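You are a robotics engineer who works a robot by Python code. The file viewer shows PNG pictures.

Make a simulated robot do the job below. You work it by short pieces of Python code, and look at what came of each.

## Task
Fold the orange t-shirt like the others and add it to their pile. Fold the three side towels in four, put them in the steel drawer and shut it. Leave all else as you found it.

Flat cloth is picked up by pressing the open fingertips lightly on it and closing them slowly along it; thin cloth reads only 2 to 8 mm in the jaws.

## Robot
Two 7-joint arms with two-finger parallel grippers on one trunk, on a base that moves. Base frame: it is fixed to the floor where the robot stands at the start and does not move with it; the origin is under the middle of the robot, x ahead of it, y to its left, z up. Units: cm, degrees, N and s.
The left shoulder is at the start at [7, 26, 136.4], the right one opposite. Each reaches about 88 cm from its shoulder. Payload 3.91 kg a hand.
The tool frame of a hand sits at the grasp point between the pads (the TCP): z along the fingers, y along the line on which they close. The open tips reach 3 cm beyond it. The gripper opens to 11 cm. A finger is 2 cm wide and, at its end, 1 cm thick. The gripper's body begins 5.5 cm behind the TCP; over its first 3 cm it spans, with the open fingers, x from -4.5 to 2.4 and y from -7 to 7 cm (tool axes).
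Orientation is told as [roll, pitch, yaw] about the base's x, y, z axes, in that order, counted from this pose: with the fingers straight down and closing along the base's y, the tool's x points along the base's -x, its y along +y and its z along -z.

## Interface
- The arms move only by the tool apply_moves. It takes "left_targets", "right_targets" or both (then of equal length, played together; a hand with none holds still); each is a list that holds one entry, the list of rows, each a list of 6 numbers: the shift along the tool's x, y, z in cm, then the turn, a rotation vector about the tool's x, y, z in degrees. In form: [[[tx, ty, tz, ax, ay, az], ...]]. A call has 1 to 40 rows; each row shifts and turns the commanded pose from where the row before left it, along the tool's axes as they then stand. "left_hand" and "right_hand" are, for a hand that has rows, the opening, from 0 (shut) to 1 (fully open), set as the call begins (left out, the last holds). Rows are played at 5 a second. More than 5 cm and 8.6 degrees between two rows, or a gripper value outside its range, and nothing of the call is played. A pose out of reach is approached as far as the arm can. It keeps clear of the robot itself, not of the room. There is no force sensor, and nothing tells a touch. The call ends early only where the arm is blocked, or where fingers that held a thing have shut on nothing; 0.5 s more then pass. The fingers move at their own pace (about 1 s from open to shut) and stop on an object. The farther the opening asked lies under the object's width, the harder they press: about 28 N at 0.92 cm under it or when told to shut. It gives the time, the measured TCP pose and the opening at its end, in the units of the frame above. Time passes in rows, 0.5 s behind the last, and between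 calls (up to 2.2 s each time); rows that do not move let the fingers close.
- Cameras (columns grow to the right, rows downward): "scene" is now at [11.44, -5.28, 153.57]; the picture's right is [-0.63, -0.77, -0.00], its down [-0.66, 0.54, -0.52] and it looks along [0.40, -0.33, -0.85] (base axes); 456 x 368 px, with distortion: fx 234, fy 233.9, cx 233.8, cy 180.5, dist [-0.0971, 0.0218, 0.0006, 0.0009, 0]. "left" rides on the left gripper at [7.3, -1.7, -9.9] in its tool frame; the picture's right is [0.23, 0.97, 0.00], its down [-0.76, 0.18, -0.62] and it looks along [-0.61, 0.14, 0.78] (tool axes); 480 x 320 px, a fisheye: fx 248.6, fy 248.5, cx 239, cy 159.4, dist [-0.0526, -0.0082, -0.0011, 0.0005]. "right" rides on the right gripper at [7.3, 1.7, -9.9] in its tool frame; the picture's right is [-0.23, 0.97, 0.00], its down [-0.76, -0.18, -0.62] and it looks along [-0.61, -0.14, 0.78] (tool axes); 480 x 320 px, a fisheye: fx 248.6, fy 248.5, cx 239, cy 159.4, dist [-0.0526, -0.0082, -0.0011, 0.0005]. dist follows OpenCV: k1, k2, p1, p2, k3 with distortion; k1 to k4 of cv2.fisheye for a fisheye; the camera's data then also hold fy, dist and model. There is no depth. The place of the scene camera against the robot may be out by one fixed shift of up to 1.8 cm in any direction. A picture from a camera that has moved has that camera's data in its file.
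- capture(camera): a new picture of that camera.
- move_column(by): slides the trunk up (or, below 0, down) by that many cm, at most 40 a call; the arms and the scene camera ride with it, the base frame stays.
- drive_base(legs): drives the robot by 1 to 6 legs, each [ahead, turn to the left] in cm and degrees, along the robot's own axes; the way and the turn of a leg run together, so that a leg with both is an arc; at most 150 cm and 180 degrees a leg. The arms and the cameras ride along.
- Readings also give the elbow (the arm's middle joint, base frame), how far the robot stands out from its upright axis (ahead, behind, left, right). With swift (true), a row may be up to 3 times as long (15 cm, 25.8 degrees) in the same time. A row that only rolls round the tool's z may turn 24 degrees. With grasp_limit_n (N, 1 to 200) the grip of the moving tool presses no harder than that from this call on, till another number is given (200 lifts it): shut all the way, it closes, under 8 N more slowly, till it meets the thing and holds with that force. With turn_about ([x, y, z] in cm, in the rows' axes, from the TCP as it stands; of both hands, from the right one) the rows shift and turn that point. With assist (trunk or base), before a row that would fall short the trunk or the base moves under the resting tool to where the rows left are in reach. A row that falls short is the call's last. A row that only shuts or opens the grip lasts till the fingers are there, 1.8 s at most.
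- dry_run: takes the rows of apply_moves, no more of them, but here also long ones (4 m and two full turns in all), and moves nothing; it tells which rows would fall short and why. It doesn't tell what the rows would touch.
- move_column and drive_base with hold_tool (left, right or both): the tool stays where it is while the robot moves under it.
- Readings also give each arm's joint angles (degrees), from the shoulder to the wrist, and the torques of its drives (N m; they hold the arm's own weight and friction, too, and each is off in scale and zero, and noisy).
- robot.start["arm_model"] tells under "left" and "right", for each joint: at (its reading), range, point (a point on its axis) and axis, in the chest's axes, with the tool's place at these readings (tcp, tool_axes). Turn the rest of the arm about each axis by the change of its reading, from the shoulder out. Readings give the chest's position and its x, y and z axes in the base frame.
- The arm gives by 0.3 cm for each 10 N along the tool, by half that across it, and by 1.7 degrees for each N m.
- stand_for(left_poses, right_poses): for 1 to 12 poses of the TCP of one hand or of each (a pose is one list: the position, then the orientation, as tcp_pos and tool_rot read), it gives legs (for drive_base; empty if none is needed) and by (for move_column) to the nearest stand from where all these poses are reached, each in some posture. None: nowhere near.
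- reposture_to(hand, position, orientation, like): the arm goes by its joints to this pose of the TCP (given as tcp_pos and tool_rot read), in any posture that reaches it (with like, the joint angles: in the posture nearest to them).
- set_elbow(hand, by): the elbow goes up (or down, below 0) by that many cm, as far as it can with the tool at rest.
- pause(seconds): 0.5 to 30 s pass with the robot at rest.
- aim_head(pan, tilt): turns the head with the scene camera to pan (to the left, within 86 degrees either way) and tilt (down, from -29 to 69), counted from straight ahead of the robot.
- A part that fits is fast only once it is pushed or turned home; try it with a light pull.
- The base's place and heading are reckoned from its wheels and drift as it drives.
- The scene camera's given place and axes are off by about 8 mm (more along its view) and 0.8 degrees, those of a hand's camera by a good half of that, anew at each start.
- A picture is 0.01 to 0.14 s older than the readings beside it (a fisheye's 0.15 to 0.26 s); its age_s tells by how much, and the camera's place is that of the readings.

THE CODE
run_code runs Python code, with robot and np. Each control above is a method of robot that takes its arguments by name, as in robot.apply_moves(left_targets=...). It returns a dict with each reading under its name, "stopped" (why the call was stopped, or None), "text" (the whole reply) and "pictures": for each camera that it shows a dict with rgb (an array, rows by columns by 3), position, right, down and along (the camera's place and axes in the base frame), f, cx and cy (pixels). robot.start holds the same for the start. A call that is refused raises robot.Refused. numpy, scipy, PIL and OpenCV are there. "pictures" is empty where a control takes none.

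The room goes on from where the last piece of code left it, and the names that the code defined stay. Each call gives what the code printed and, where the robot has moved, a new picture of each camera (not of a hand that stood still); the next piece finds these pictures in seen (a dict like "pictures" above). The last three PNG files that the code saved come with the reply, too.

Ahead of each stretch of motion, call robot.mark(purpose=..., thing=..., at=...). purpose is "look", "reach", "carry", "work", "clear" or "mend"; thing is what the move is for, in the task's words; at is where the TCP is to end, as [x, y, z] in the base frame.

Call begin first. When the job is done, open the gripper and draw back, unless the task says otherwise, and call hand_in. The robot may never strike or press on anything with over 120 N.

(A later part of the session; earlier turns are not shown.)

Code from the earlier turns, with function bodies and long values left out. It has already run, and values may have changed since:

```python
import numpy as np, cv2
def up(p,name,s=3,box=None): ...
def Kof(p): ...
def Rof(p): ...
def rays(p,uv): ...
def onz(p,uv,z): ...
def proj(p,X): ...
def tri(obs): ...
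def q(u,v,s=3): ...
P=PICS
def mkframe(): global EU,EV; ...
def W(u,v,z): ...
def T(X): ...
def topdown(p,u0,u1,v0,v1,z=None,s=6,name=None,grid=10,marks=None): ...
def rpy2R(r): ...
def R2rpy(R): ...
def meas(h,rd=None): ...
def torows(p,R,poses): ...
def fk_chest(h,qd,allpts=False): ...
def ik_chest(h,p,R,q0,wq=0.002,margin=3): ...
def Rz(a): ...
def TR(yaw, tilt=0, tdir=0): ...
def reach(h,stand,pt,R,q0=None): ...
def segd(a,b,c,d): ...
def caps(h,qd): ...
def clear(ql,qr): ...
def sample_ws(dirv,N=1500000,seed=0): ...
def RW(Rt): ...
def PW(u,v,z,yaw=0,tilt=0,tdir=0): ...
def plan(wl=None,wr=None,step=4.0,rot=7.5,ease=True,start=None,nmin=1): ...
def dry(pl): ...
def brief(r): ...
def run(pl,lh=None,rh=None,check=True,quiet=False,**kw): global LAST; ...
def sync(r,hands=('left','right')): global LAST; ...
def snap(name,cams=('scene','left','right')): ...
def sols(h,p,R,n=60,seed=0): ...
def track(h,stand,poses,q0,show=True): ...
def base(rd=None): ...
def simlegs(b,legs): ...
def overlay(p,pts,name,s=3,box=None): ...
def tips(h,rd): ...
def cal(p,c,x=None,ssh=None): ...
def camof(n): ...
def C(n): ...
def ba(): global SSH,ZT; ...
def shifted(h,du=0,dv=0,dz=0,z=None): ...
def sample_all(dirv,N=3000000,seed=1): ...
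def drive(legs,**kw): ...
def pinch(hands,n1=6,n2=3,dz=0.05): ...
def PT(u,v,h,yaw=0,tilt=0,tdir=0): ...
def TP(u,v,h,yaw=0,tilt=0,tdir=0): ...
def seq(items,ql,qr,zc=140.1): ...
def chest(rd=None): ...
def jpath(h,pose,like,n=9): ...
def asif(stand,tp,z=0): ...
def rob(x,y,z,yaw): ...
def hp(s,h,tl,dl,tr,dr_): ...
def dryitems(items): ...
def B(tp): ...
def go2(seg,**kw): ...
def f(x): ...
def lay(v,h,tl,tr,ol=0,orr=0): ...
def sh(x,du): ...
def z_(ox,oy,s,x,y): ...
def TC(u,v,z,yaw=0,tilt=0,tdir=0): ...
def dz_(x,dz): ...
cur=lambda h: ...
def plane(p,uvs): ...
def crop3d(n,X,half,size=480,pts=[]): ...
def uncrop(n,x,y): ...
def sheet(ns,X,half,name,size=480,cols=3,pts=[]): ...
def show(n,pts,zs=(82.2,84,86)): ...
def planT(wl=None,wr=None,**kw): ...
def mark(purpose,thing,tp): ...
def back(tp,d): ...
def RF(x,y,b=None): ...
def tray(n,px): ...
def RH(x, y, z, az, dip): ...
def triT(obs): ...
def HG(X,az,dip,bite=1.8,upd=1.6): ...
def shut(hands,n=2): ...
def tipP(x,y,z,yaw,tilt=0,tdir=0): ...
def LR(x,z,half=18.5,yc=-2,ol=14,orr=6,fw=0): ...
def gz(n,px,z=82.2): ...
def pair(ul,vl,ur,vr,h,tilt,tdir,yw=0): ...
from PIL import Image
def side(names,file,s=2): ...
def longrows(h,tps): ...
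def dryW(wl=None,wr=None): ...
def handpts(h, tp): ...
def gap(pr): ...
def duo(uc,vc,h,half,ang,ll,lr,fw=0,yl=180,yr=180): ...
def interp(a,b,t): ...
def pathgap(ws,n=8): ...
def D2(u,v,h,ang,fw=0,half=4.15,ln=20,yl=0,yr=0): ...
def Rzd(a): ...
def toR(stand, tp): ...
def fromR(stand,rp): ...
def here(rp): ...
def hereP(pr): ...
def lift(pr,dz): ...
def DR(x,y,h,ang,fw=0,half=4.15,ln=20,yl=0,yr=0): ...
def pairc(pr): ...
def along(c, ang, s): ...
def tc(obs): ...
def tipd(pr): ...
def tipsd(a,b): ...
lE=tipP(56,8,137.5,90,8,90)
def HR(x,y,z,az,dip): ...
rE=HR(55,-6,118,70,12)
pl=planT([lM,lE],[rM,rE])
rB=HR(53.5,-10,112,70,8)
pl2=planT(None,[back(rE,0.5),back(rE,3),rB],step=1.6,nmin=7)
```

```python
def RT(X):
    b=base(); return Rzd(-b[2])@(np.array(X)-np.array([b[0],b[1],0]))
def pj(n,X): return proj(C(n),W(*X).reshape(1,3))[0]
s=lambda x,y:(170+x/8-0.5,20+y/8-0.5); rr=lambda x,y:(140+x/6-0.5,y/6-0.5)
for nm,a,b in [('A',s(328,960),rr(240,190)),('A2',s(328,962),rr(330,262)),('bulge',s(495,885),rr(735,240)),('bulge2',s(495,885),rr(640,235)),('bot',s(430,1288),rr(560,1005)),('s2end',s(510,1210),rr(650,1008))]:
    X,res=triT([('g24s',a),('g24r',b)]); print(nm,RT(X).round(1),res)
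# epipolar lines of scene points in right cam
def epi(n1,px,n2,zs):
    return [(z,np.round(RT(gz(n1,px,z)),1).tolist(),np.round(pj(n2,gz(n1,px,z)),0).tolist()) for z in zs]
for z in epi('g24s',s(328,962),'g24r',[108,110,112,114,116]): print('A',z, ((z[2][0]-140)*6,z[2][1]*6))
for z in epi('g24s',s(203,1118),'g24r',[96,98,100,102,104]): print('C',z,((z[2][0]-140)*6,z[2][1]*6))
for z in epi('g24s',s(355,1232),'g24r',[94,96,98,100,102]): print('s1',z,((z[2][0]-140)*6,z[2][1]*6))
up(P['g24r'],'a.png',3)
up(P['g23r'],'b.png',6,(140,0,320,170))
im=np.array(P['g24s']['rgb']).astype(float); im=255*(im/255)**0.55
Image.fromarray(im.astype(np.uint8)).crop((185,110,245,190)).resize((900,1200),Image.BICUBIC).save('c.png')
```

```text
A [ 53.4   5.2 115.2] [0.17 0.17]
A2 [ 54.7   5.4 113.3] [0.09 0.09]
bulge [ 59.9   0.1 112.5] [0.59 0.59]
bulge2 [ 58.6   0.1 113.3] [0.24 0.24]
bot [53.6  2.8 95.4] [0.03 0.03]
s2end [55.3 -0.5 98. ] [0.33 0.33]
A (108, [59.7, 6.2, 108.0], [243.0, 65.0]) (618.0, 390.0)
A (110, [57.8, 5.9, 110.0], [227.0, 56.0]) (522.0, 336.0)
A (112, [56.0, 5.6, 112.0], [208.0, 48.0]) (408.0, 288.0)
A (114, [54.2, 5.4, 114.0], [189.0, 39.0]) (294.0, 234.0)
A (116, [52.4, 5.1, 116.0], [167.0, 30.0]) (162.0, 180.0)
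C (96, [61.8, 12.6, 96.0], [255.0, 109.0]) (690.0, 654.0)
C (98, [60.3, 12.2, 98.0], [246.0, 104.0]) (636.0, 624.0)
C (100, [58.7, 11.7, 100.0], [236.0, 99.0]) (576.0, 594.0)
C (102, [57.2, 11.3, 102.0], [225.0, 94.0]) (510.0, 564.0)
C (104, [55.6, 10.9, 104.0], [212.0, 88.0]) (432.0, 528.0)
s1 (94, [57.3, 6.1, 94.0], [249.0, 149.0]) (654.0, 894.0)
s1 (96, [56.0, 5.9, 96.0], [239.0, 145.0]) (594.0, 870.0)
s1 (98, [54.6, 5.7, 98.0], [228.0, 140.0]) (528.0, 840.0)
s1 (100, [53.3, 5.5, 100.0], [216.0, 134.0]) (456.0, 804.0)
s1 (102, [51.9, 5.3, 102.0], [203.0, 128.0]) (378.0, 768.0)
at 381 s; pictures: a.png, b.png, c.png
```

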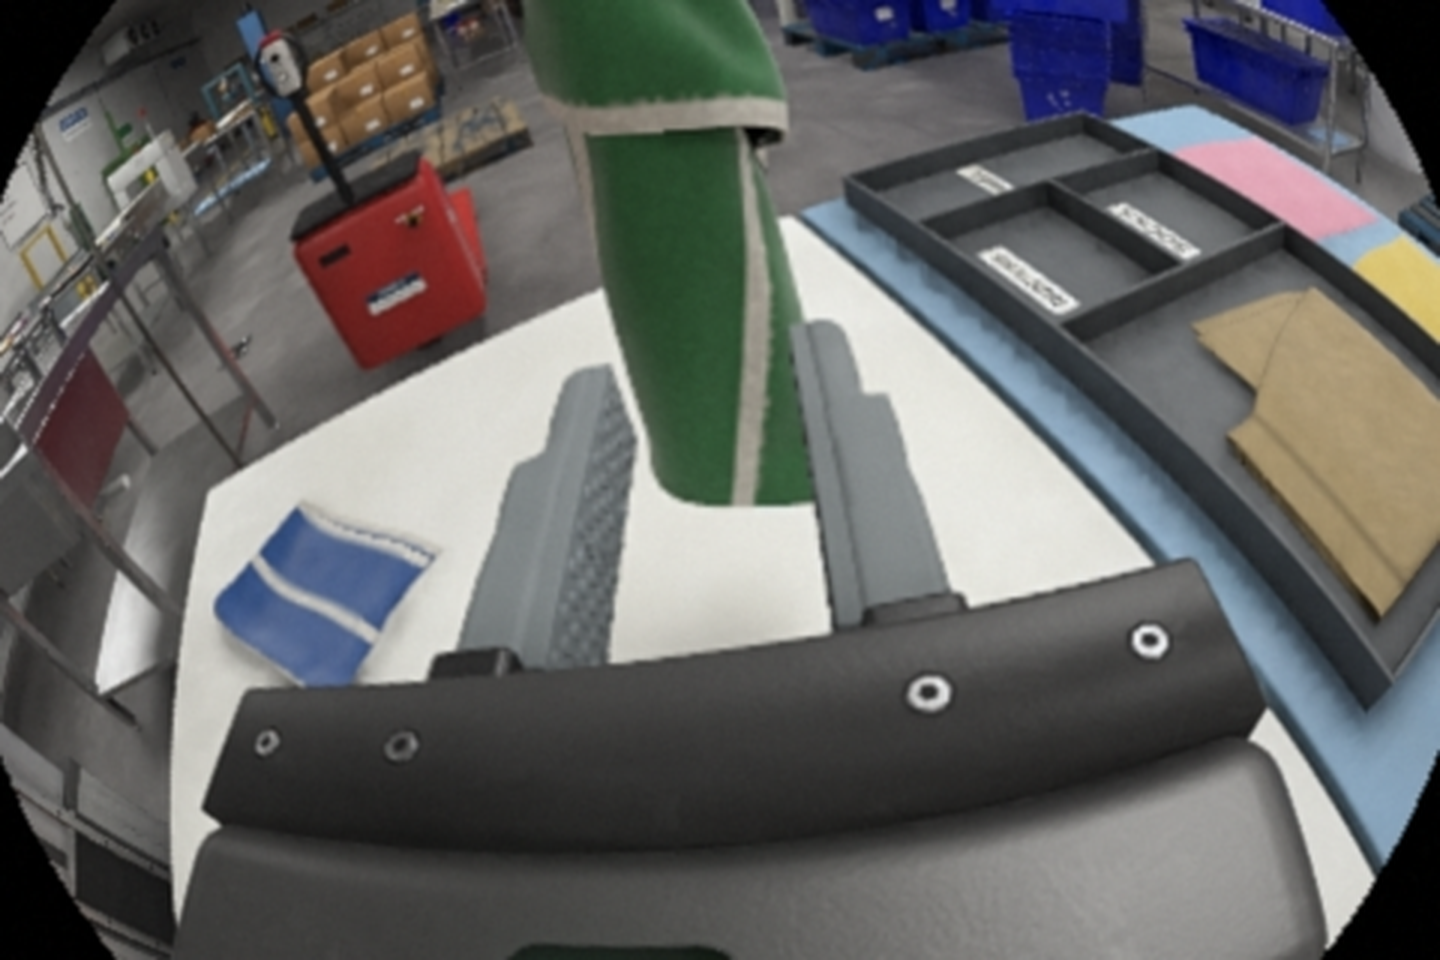

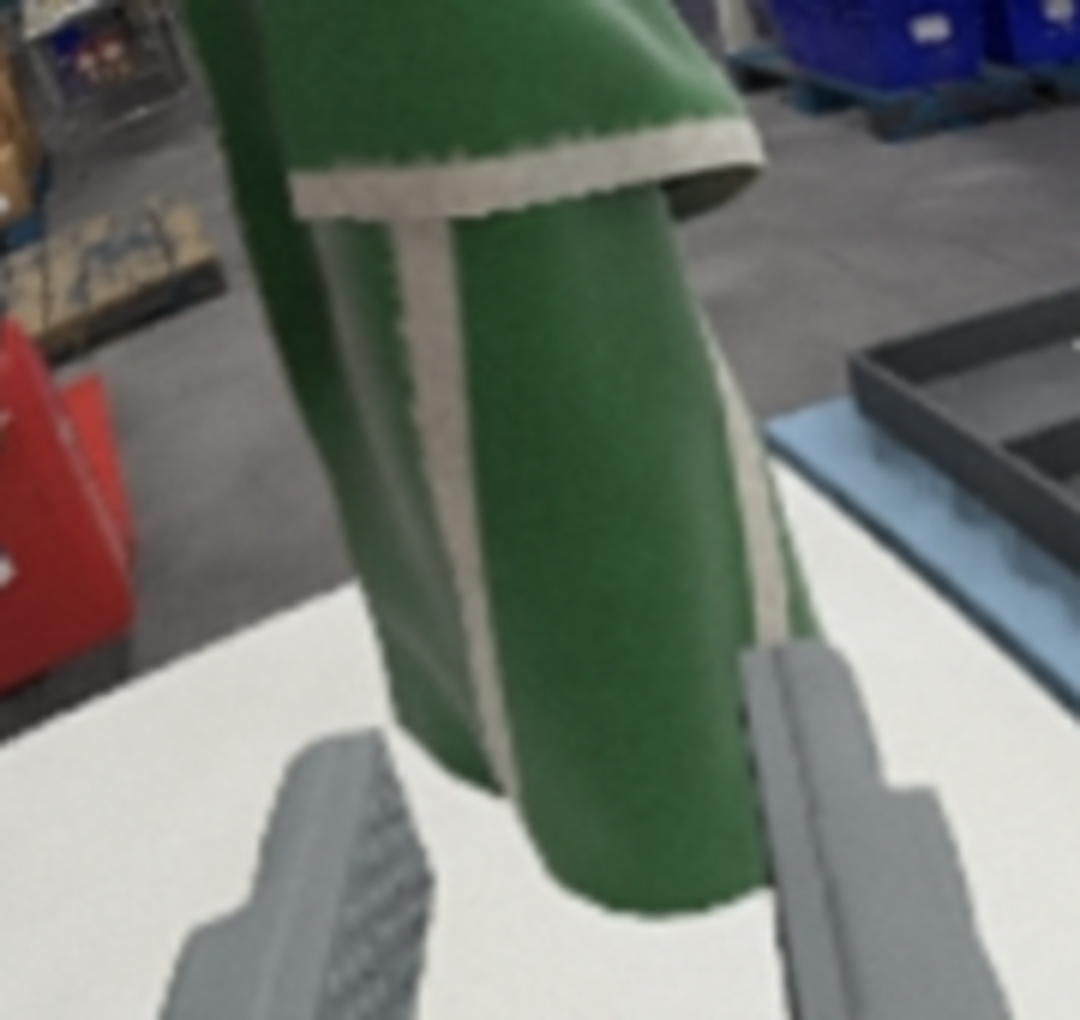

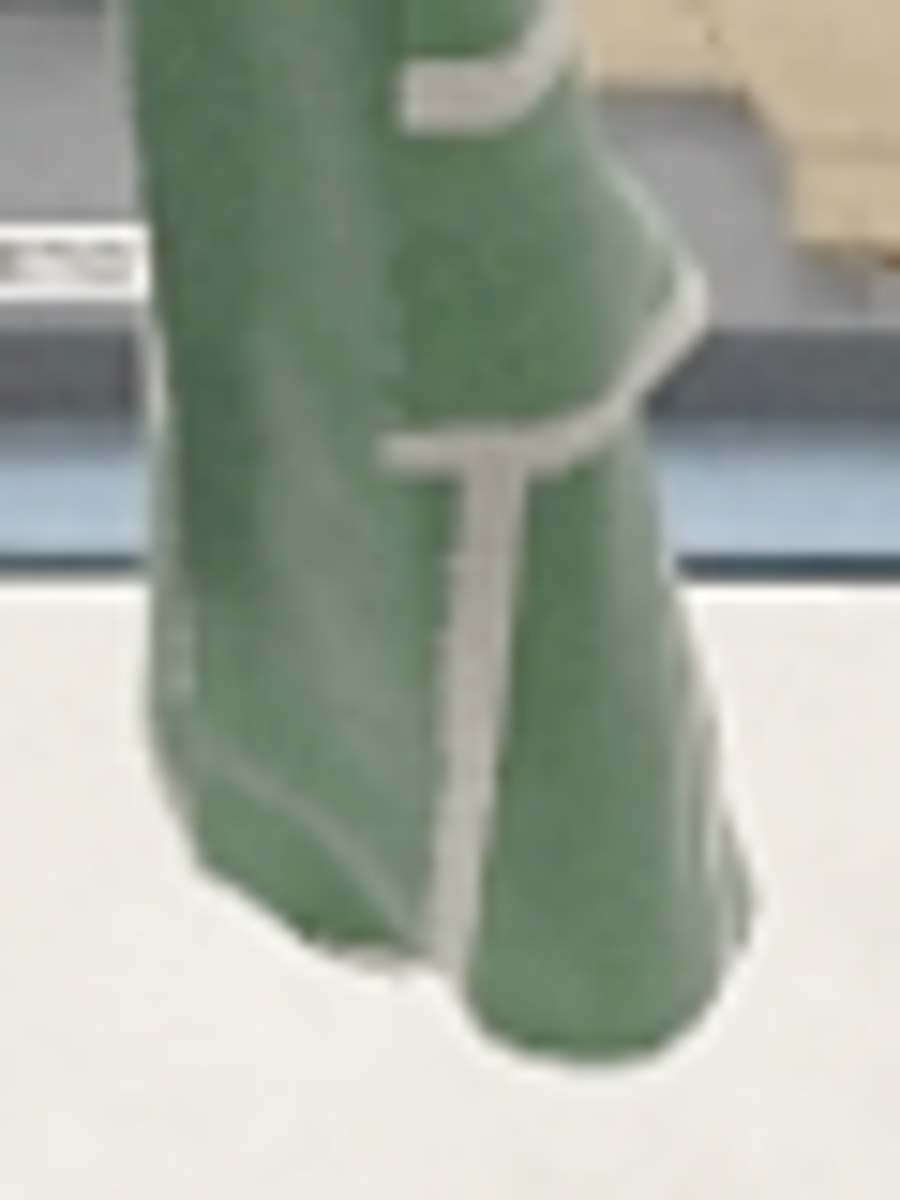

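```python
ws=[tipP(56-1*t,8-4*t,137.5,90+150*t,8,90+150*t) for t in np.linspace(0,1,7)[1:]]
pl=planT(ws,None,rot=7.5); print(len(pl['left']),dry(pl))
```

```text
23 every row is in reach
at 384 s; pictures: scene
```

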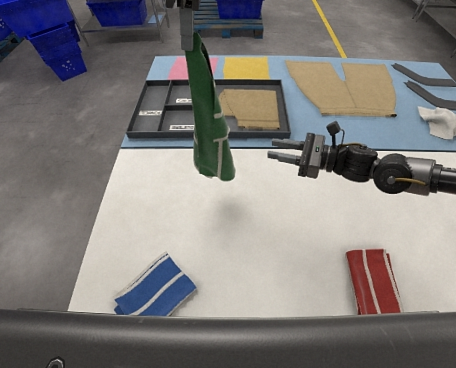

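```python
mark('work','green side towel',ws[-1])
r=run(pl)
snap('g25')
side(['g25l','g25r'],'a.png',2)
```

```text
t 388.9 stop None | base [89.98, 62.55, -19.9] chest 142.4
 left uvz [117.05  95.75 140.55] err [0.01 0.1  0.08] 0.2deg w 0.20 elb [ 98. 115. 166.] q [ 130    2 -118   73  -71   52   42]
 right uvz [114.59  78.41 112.42] err [ 0.01 -0.05  0.  ] 0.2deg w 3.43 elb [ 92.  38. 129.] q [  60   50 -100  103   11   16 -119]
at 389 s; pictures: scene, left, a.png
```

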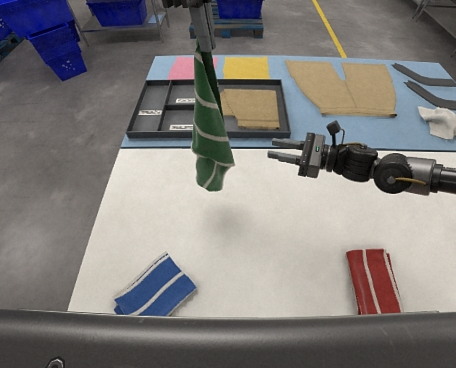

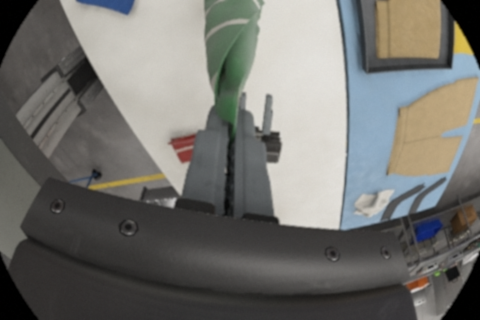

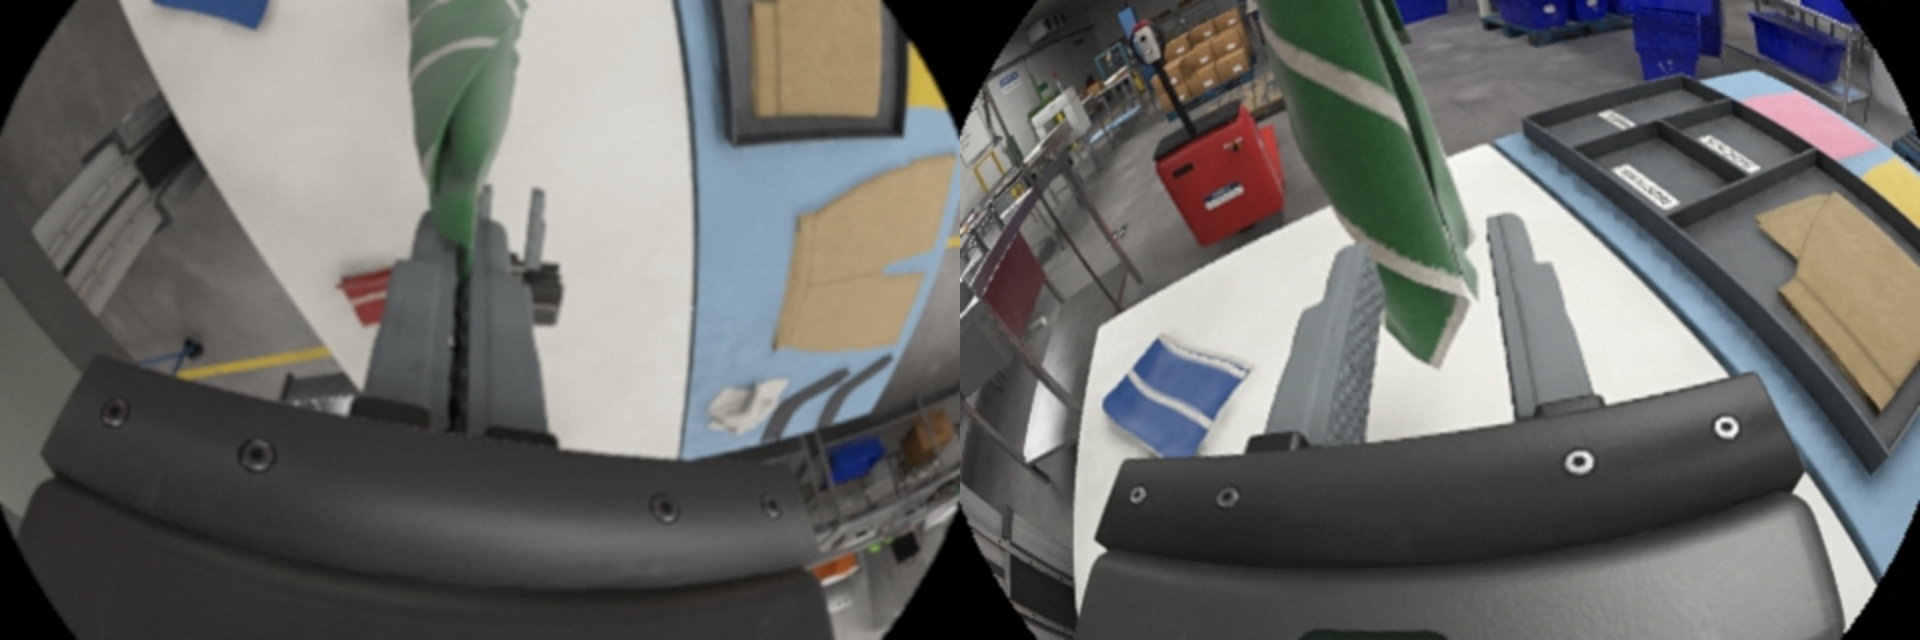

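```python
snap('g26')
def gam(n,file,s,box,g=0.6):
    im=np.array(P[n]['rgb']).astype(float); im=255*(im/255)**g
    I=Image.fromarray(im.astype(np.uint8)).crop(box); I.resize((int(I.width*s),int(I.height*s)),Image.BICUBIC).save(file)
gam('g26r','a.png',6,(140,0,340,190),0.75)
gam('g26s','b.png',8,(180,20,280,200))
```

```text
at 390 s; pictures: a.png, b.png
```

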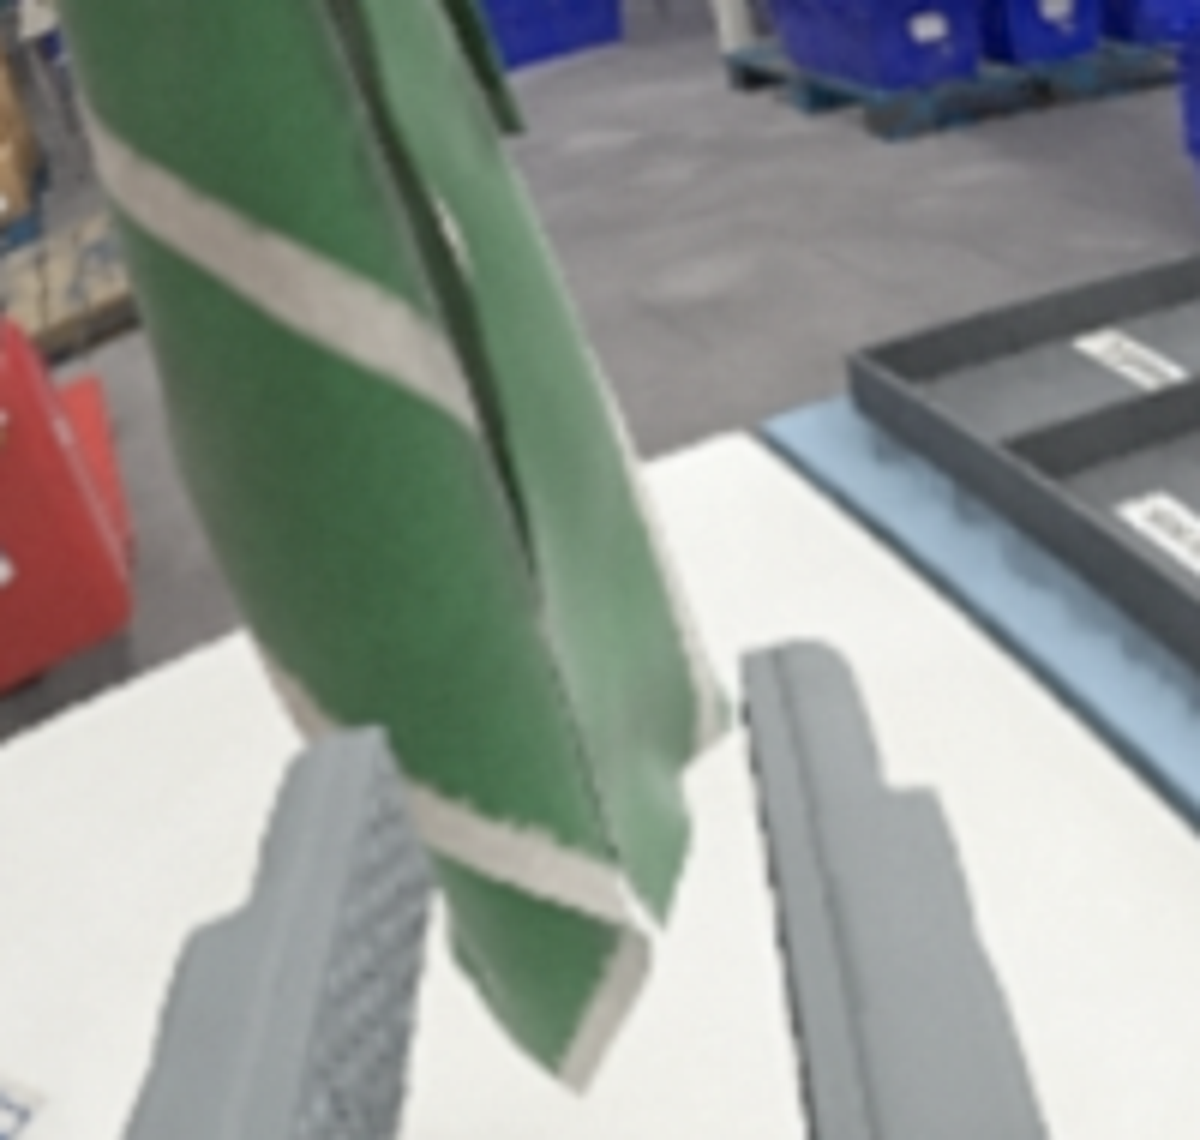

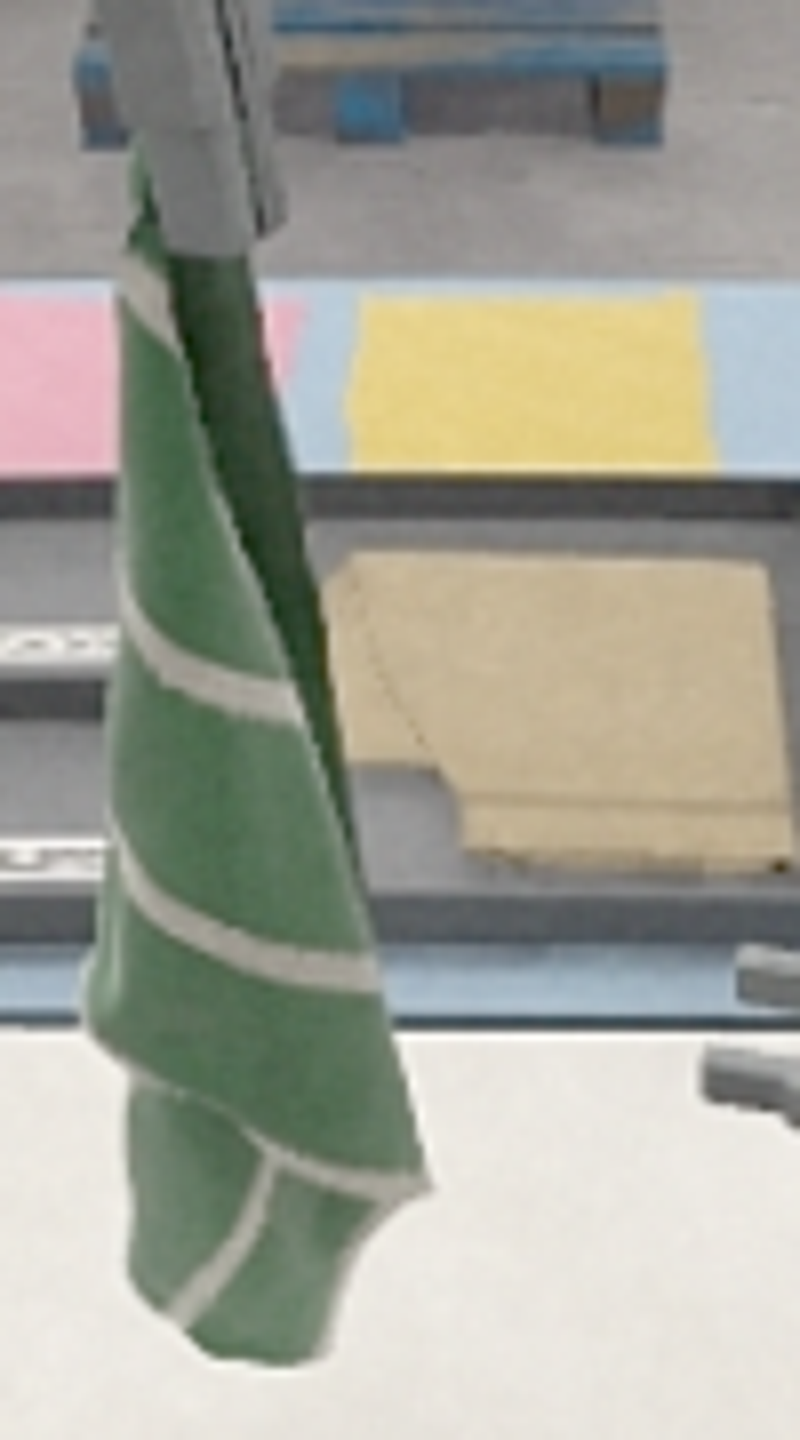

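```python
tip24=np.array([*RF(56,8),137.5]); tip26=np.array([*RF(55,4),137.5])
def rayX(n,px):
    o,d=tray(n,px)
    if n.startswith('g24'):
        Q=Rzd(150); o=Q@(o-tip24)+tip26; d=Q@d
    return o,d
def triX(obs):
    A=np.zeros((3,3));b=np.zeros(3);L=[]
    for n,px in obs:
        o,d=rayX(n,px);M=np.eye(3)-np.outer(d,d);A+=M;b+=M@o;L.append((o,d))
    X=np.linalg.solve(A,b)
    return X,np.round([float(np.linalg.norm(np.cross(X-o,d))) for o,d in L],2)
s24=lambda x,y:('g24s',(170+x/8-0.5,20+y/8-0.5)); r24=lambda x,y:('g24r',(140+x/6-0.5,y/6-0.5))
s26=lambda x,y:('g26s',(180+x/8-0.5,20+y/8-0.5)); r26=lambda x,y:('g26r',(140+x/6-0.5,y/6-0.5))
for nm,ob in [('A',[s24(326,966),r26(522,133)]),('A3',[s24(326,966),r26(522,133),r24(250,215)]),
  ('C',[s24(203,1120),r26(665,932)]),('s1end',[s24(357,1236),r26(712,745)]),('lobe',[s26(430,1187),r26(625,905)]),('D',[s26(310,1362),r26(578,1092)]),('s3fold',[s26(378,975),r26(462,385)]),
  ('bulge',[s24(497,885),r24(700,240)])]:
    X,res=triX(ob); print(nm,RT(X).round(1),res)
# curves: white bottom edge of the flap, stripe 1, plain edge
def curve(a,b):
    out=[]
    B_=[np.array(b[i][1])*(1-t)+np.array(b[i+1][1])*t for i in range(len(b)-1) for t in np.linspace(0,1,12)]
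    for o in a:
        best=min((triX([o,(b[0][0],tuple(q))]) for q in B_),key=lambda z:z[1].sum())
        out.append((RT(best[0]).round(1).tolist(),best[1].tolist()))
    return out
print('flap',curve([s24(330,968),s24(370,970),s24(410,970),s24(450,950),s24(480,915),s24(497,885)],[r24(245,215),r24(290,250),r24(335,268),r24(480,262),r24(640,255),r24(730,262)]))
print('stripe1',curve([s24(385,975),s24(378,1060),s24(368,1150),s24(360,1225)],[r26(470,60),r26(520,180),r26(590,360),r26(650,530),r26(712,730)]))
print('plain',curve([r26(352,5),r26(420,190),r26(490,400),r26(540,600),r26(600,820)],[s24(150,480),s24(175,660),s24(195,850),s24(200,1000),s24(203,1120)]))
print('cam',RT(tray('g26r',(0,0))[0]))
```

```text
A [ 58.6   5.  114.6] [0.1 0.1]
A3 [ 58.6   5.  114.6] [0.01 0.19 0.17]
C [ 54.4  -0.1 101.9] [2.27 2.27]
s1end [59.   4.6 99.7] [0.35 0.35]
lobe [ 55.1  -0.3 100.4] [0.16 0.16]
D [53.4  4.7 89.9] [0.01 0.01]
s3fold [ 55.6   1.3 111.6] [0.08 0.08]
bulge [ 56.1  12.6 112.8] [0.44 0.44]
flap [([58.2, 5.3, 114.1], [0.0, 0.0]), ([58.9, 6.4, 114.1], [0.07, 0.07]), ([59.7, 7.4, 114.4], [0.14, 0.14]), ([60.7, 8.3, 115.6], [0.0, 0.0]), ([58.3, 10.7, 113.7], [0.01, 0.01]), ([57.1, 12.0, 113.3], [0.03, 0.03])]
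stripe1 [([58.9, 6.9, 113.6], [0.03, 0.03]), ([59.1, 6.3, 109.8], [0.03, 0.03]), ([59.2, 5.5, 105.4], [0.04, 0.04]), ([59.3, 4.8, 101.3], [0.01, 0.01])]
plain [([55.9, 2.3, 118.3], [0.05, 0.05]), ([56.0, 1.9, 114.9], [0.01, 0.01]), ([56.0, 1.3, 111.0], [0.03, 0.03]), ([55.6, 1.0, 107.2], [0.07, 0.07]), ([54.6, 0.6, 103.4], [1.17, 1.17])]
cam [ 51.31 -21.46 121.17]
at 390 s; pictures: none, as the robot has not moved
```

```python
print('s3 end',curve([s24(335,790),s24(332,880)],[r26(400,-150),r26(440,-75),r26(480,0),r26(522,133)]))
XA,_=triX([s24(326,966),r26(522,133),r24(250,215)])
az=85+base()[2]
lat=np.array([np.sin(np.radians(az)),-np.cos(np.radians(az)),0])  # to the right of the approach
OP=3.0
gA=HG(XA+lat*(OP/2-0.35-0.2),az,0,bite=1.9,upd=1.5)
pre=back(gA,5.6)
print(toR(base(),gA)[0],toR(base(),pre)[0],toR(base(),cur('right'))[0])
print(dryW(None,[pre,gA]), gap((cur('left'),gA)))
```

```text
s3 end [([58.2, 6.1, 120.9], [0.22, 0.22]), ([58.6, 5.5, 118.2], [0.0, 0.0])]
[ 59.43   3.85 116.15] [ 58.94  -1.73 116.15] [ 52.48 -12.79 112.42]
every row is in reach 13.065454069567894
at 390 s; pictures: scene
```

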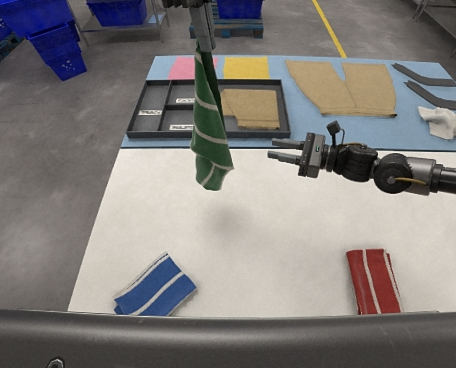

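```python
mark('reach','green side towel',gA)
r=run(planT(None,[back(gA,10.5),pre],step=3),rh=OP)
snap('g27')
gam('g27r','a.png',5,(130,0,350,200),0.75)
gam('g27s','b.png',8,(180,20,280,200))
```

```text
t 391.7 stop None | base [89.98, 62.55, -19.9] chest 142.4
 left uvz [117.02  95.79 140.56] err [-0.02  0.13  0.09] 0.2deg w 0.20 elb [ 98. 115. 166.] q [ 130    2 -118   73  -71   52   42]
 right uvz [120.86  89.69 116.11] err [-0.01  0.07 -0.04] 0.1deg w 3.03 elb [100.  49. 127.] q [  64   29  -95   79    8   36 -113]
at 392 s; pictures: scene, right, a.png, b.png
```

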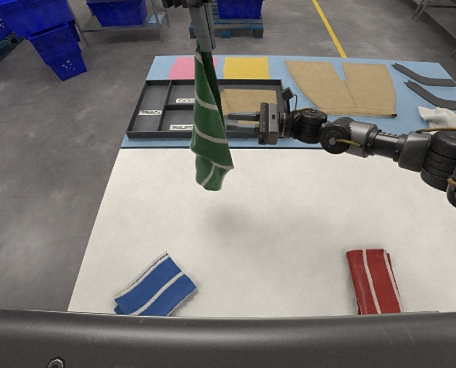

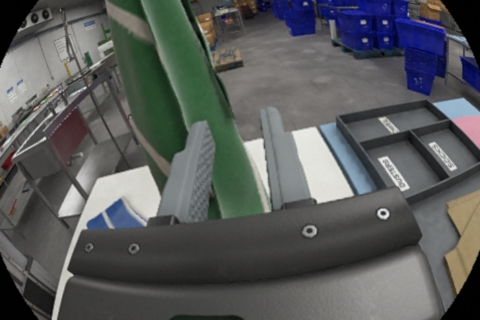

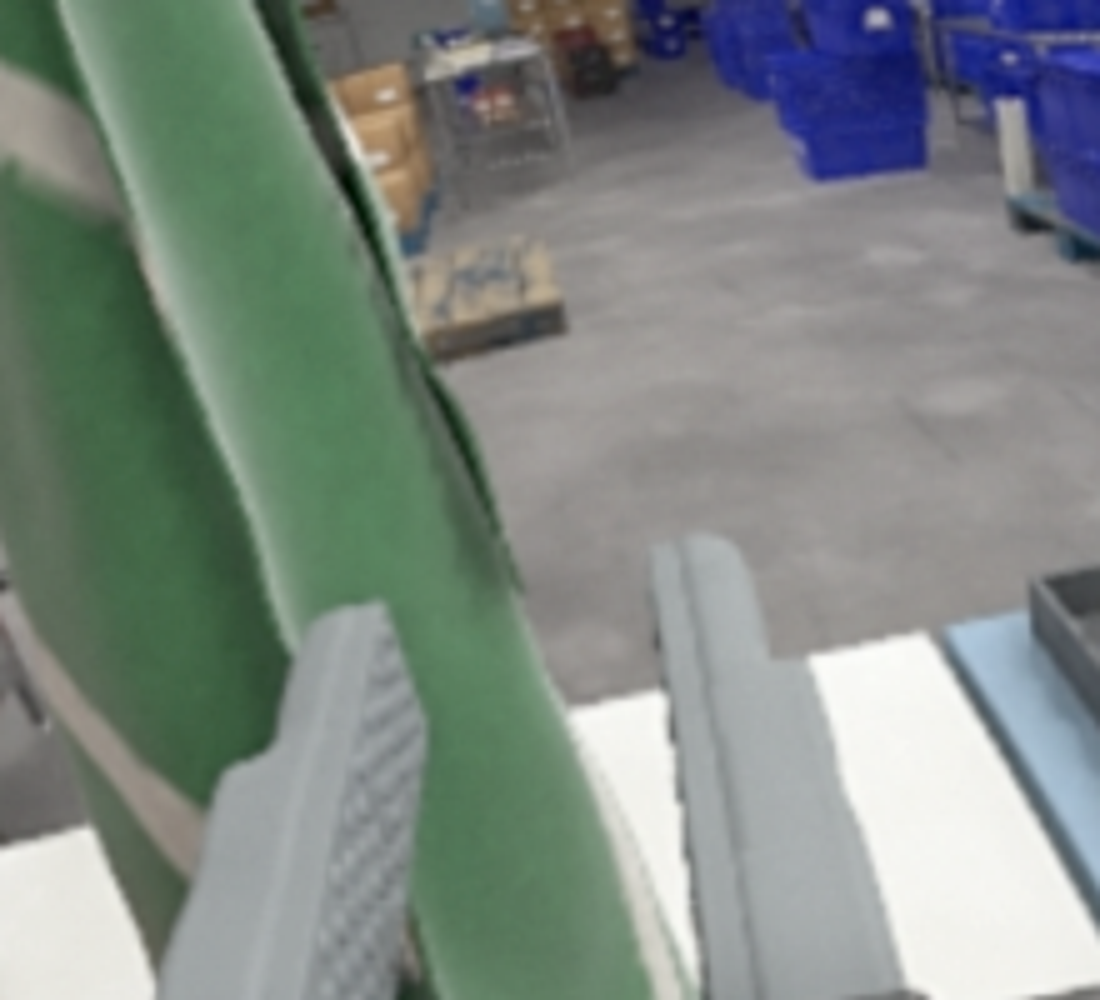

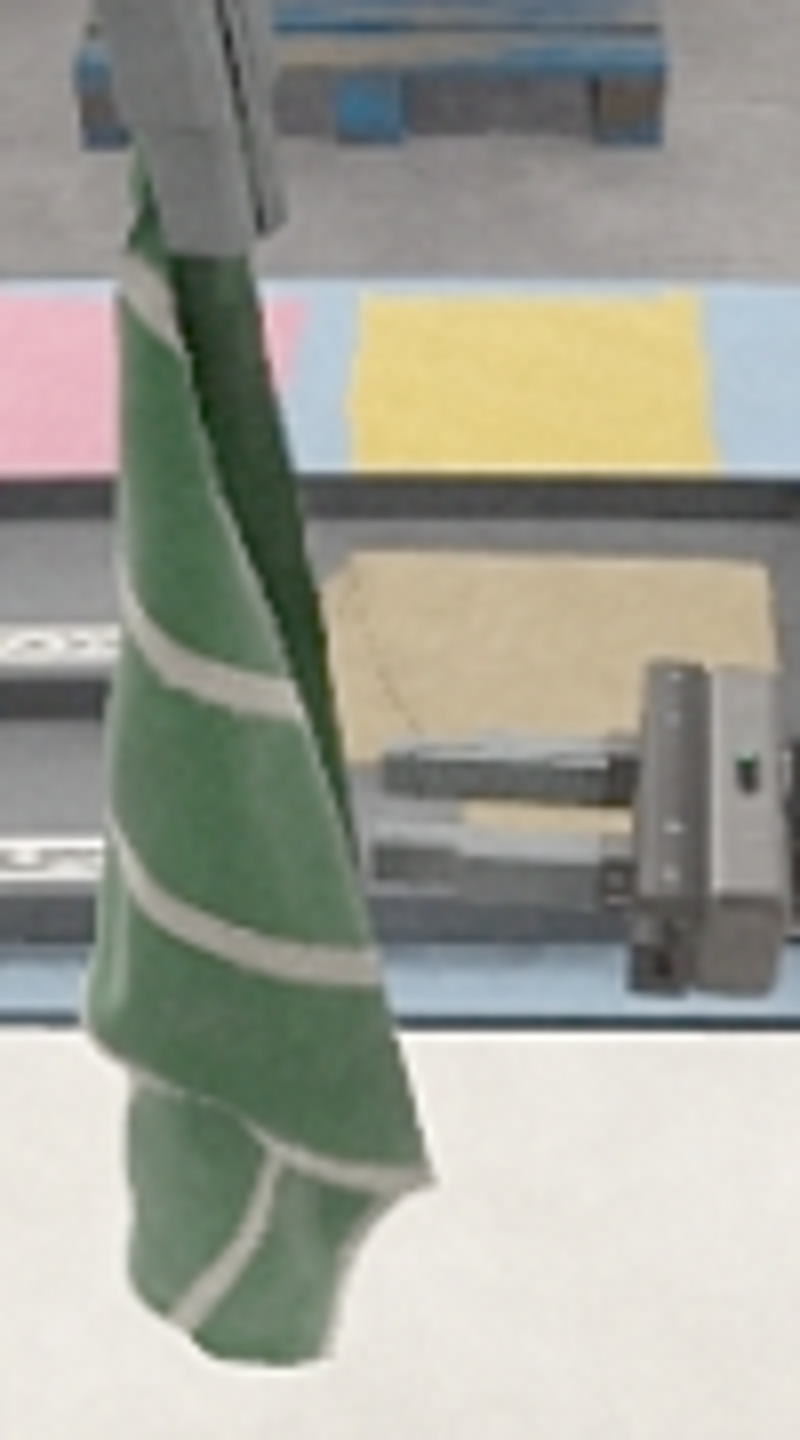

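```python
snap('g28')
acc=np.mean([robot.capture(camera='right')['pictures']['right']['rgb'].astype(float) for _ in range(6)],0)
P['g28r']['rgb']=acc.astype(np.uint8)
gam('g28r','a.png',10,(165,0,265,140),0.6)
r28=lambda x,y:('g28r',(165+x/10-0.5,y/10-0.5))
print(pj('g28r',XA),(pj('g28r',XA)-[165,0]+.5)*10)
for nm,p in [('pl',(56,1.9,114.9)),('s1',(58.9,6.9,113.6)),('s3e',(58.2,6.1,120.9))]:
    X=np.array([*RF(p[0],p[1]),p[2]]); print(nm,(pj('g28r',X)-[165,0]+.5)*10)
print(RT(tray('g28r',(0,0))[0]))
```

```text
[230.16 120.26] [ 656.63 1207.61]
pl [ 295.95 1498.45]
s1 [ 712.62 1198.52]
s3e [382.16 417.83]
[ 59.92 -11.56 123.55]
at 392 s; pictures: a.png
```

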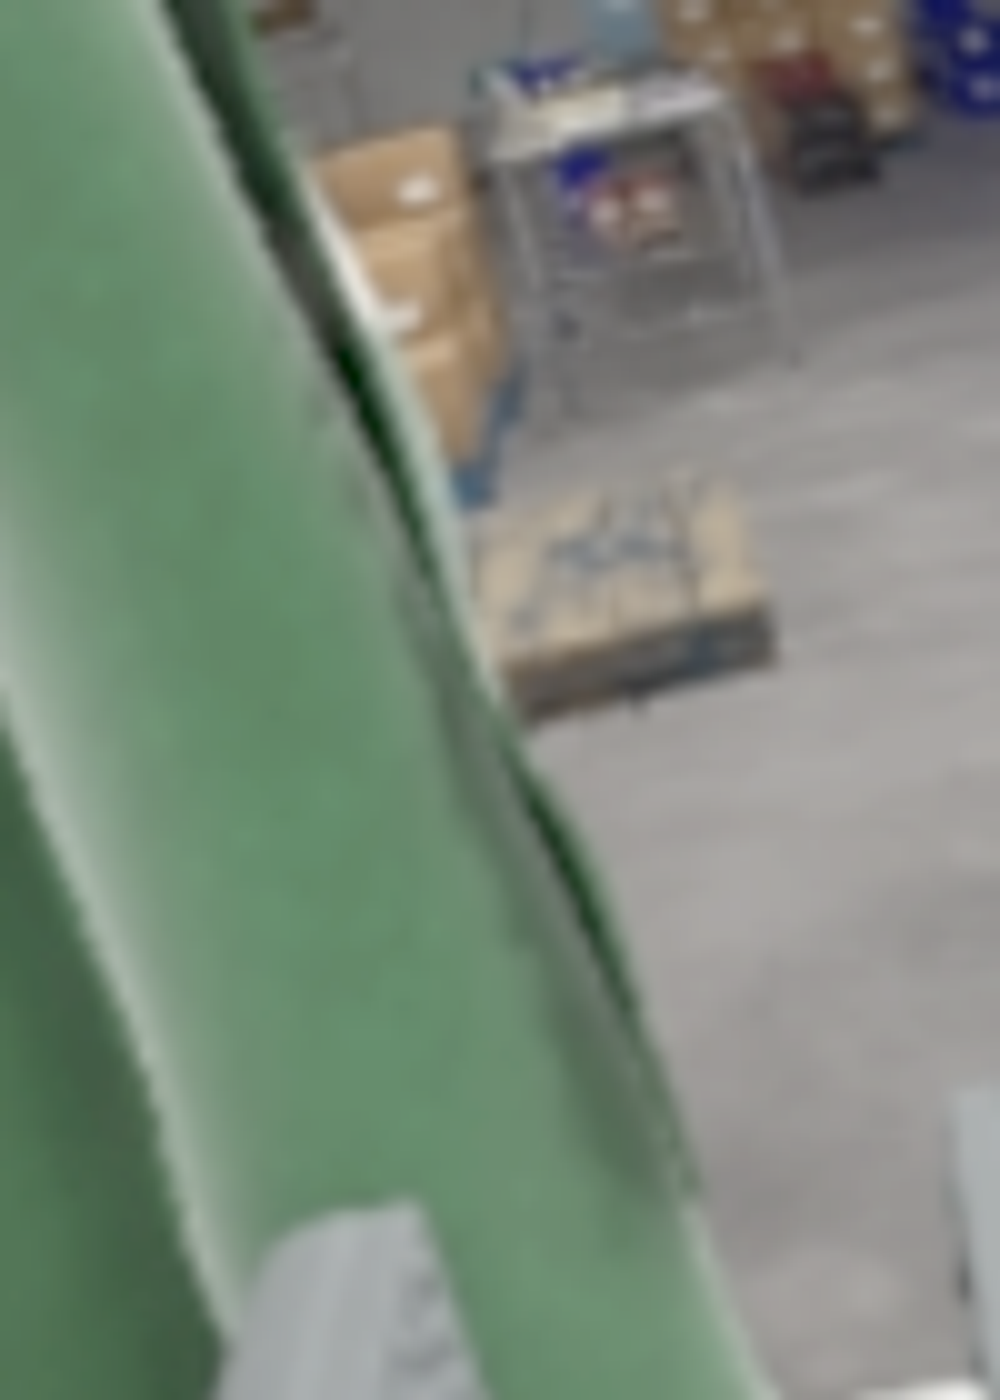

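```python
XA2,res=triT([r26(522,133),r28(700,1203)]); print(RT(XA2),res)
XA3,res=triX([r26(522,133),r28(700,1203),s24(326,966)]); print(RT(XA3),res)
```

```text
[ 58.86   5.43 114.41] [0.03 0.03]
[ 58.75   5.   114.63] [0.1  0.15 0.16]
at 392 s; pictures: none, as the robot has not moved
```

```python
XA=XA2
gA=HG(XA+lat*(OP/2-0.6-0.1),az,0,bite=1.9,upd=1.4)
g1=back(gA,0.7)
r=run(planT(None,[back(gA,3.6),g1],step=0.9))
snap('g29')
gam('g29r','a.png',5,(130,0,350,200),0.75)
gam('g29s','b.png',8,(180,20,280,200))
```

```text
t 393.9 stop None | base [89.98, 62.55, -19.9] chest 142.4
 left uvz [117.02  95.73 140.56] err [-0.02  0.08  0.09] 0.2deg w 0.20 elb [ 98. 115. 166.] q [ 130    2 -118   73  -71   52   42]
 right uvz [121.33  94.92 115.79] err [-0.01 -0.   -0.02] 0.0deg w 3.03 elb [102.  53. 126.] q [  64   22  -95   75    8   34 -113]
at 394 s; pictures: scene, right, a.png, b.png
```

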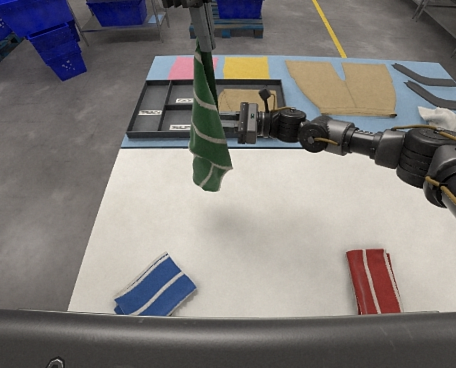

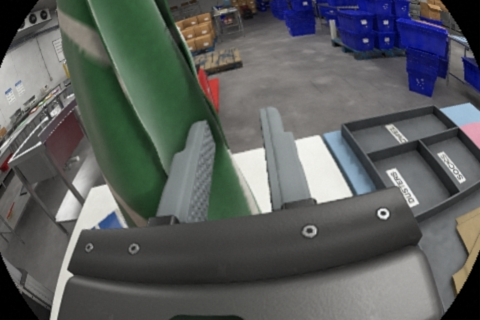

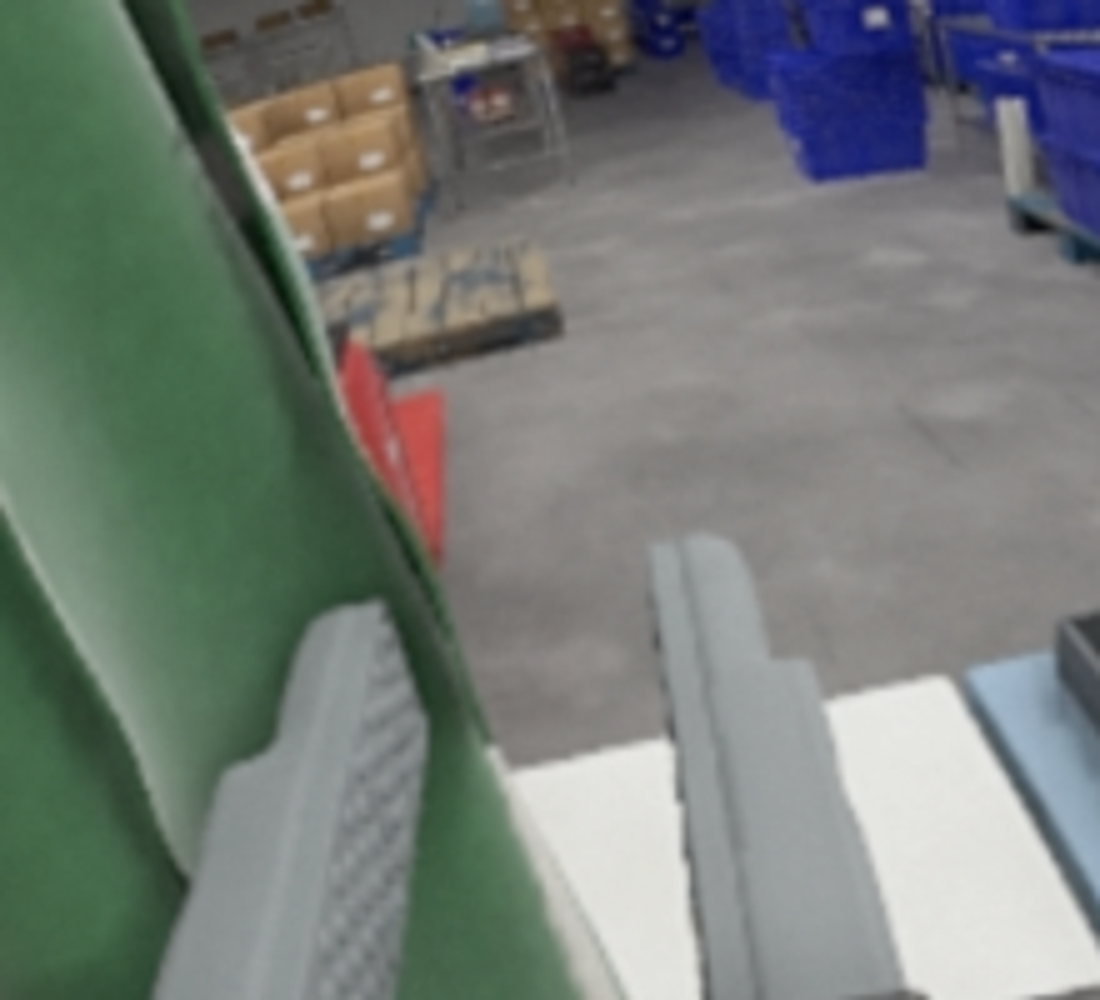

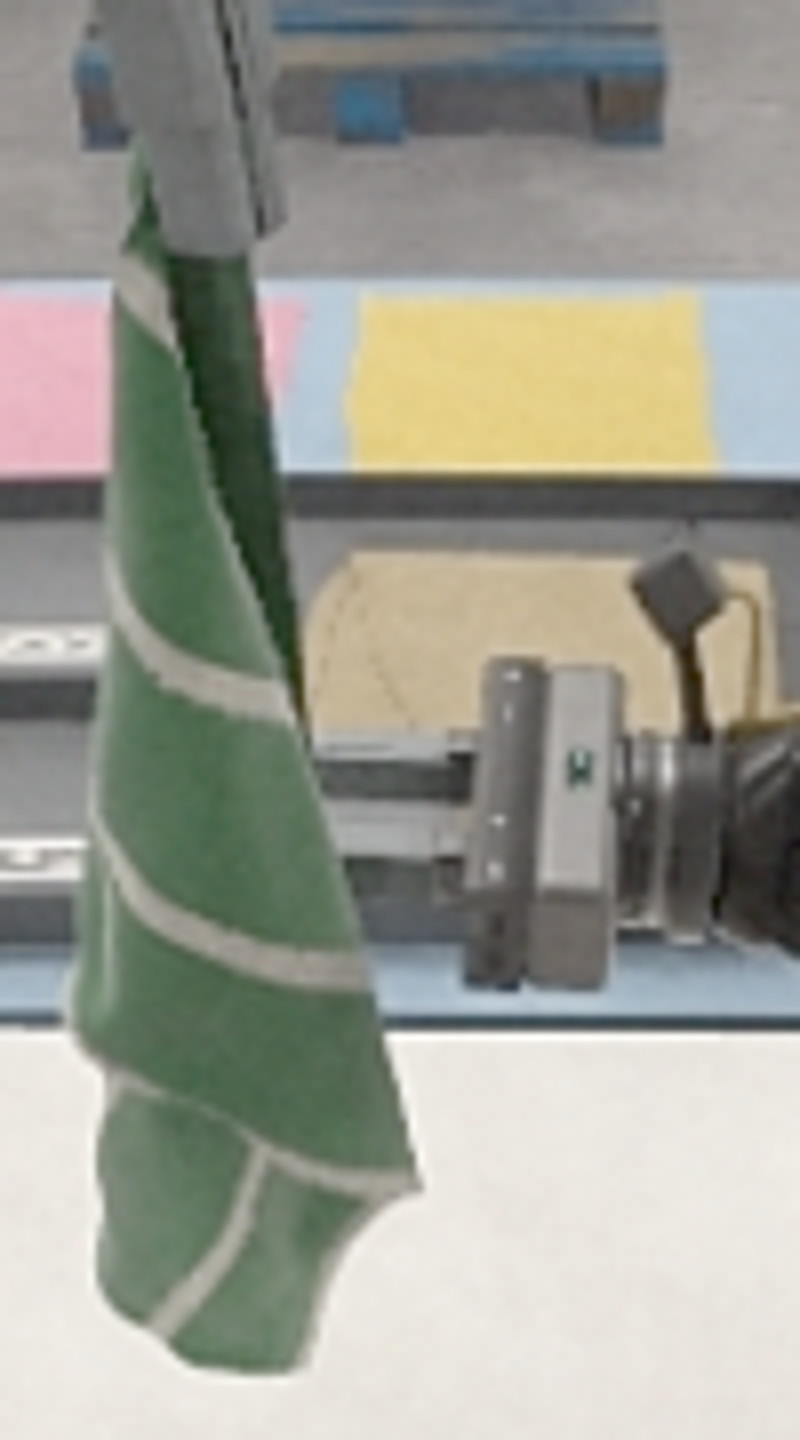

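```python
snap('g30')
acc=np.mean([robot.capture(camera='right')['pictures']['right']['rgb'].astype(float) for _ in range(6)],0)
P['g30r']['rgb']=acc.astype(np.uint8)
gam('g30r','a.png',10,(175,70,285,190),0.55)
def intool(h,X): p,R=cur(h); return (R.T@(np.array(X)-p)).round(2)
for z in (114.2,114.4,114.6): print(z,intool('right',gz('g29r',(130+492/5-.5,745/5-.5),z)))
print(intool('right',XA))
```

```text
114.2 [-1.61 -1.04  3.31]
114.4 [-1.41 -0.97  3.02]
114.6 [-1.21 -0.91  2.73]
[-1.4 -0.8  1.8]
at 395 s; pictures: a.png
```

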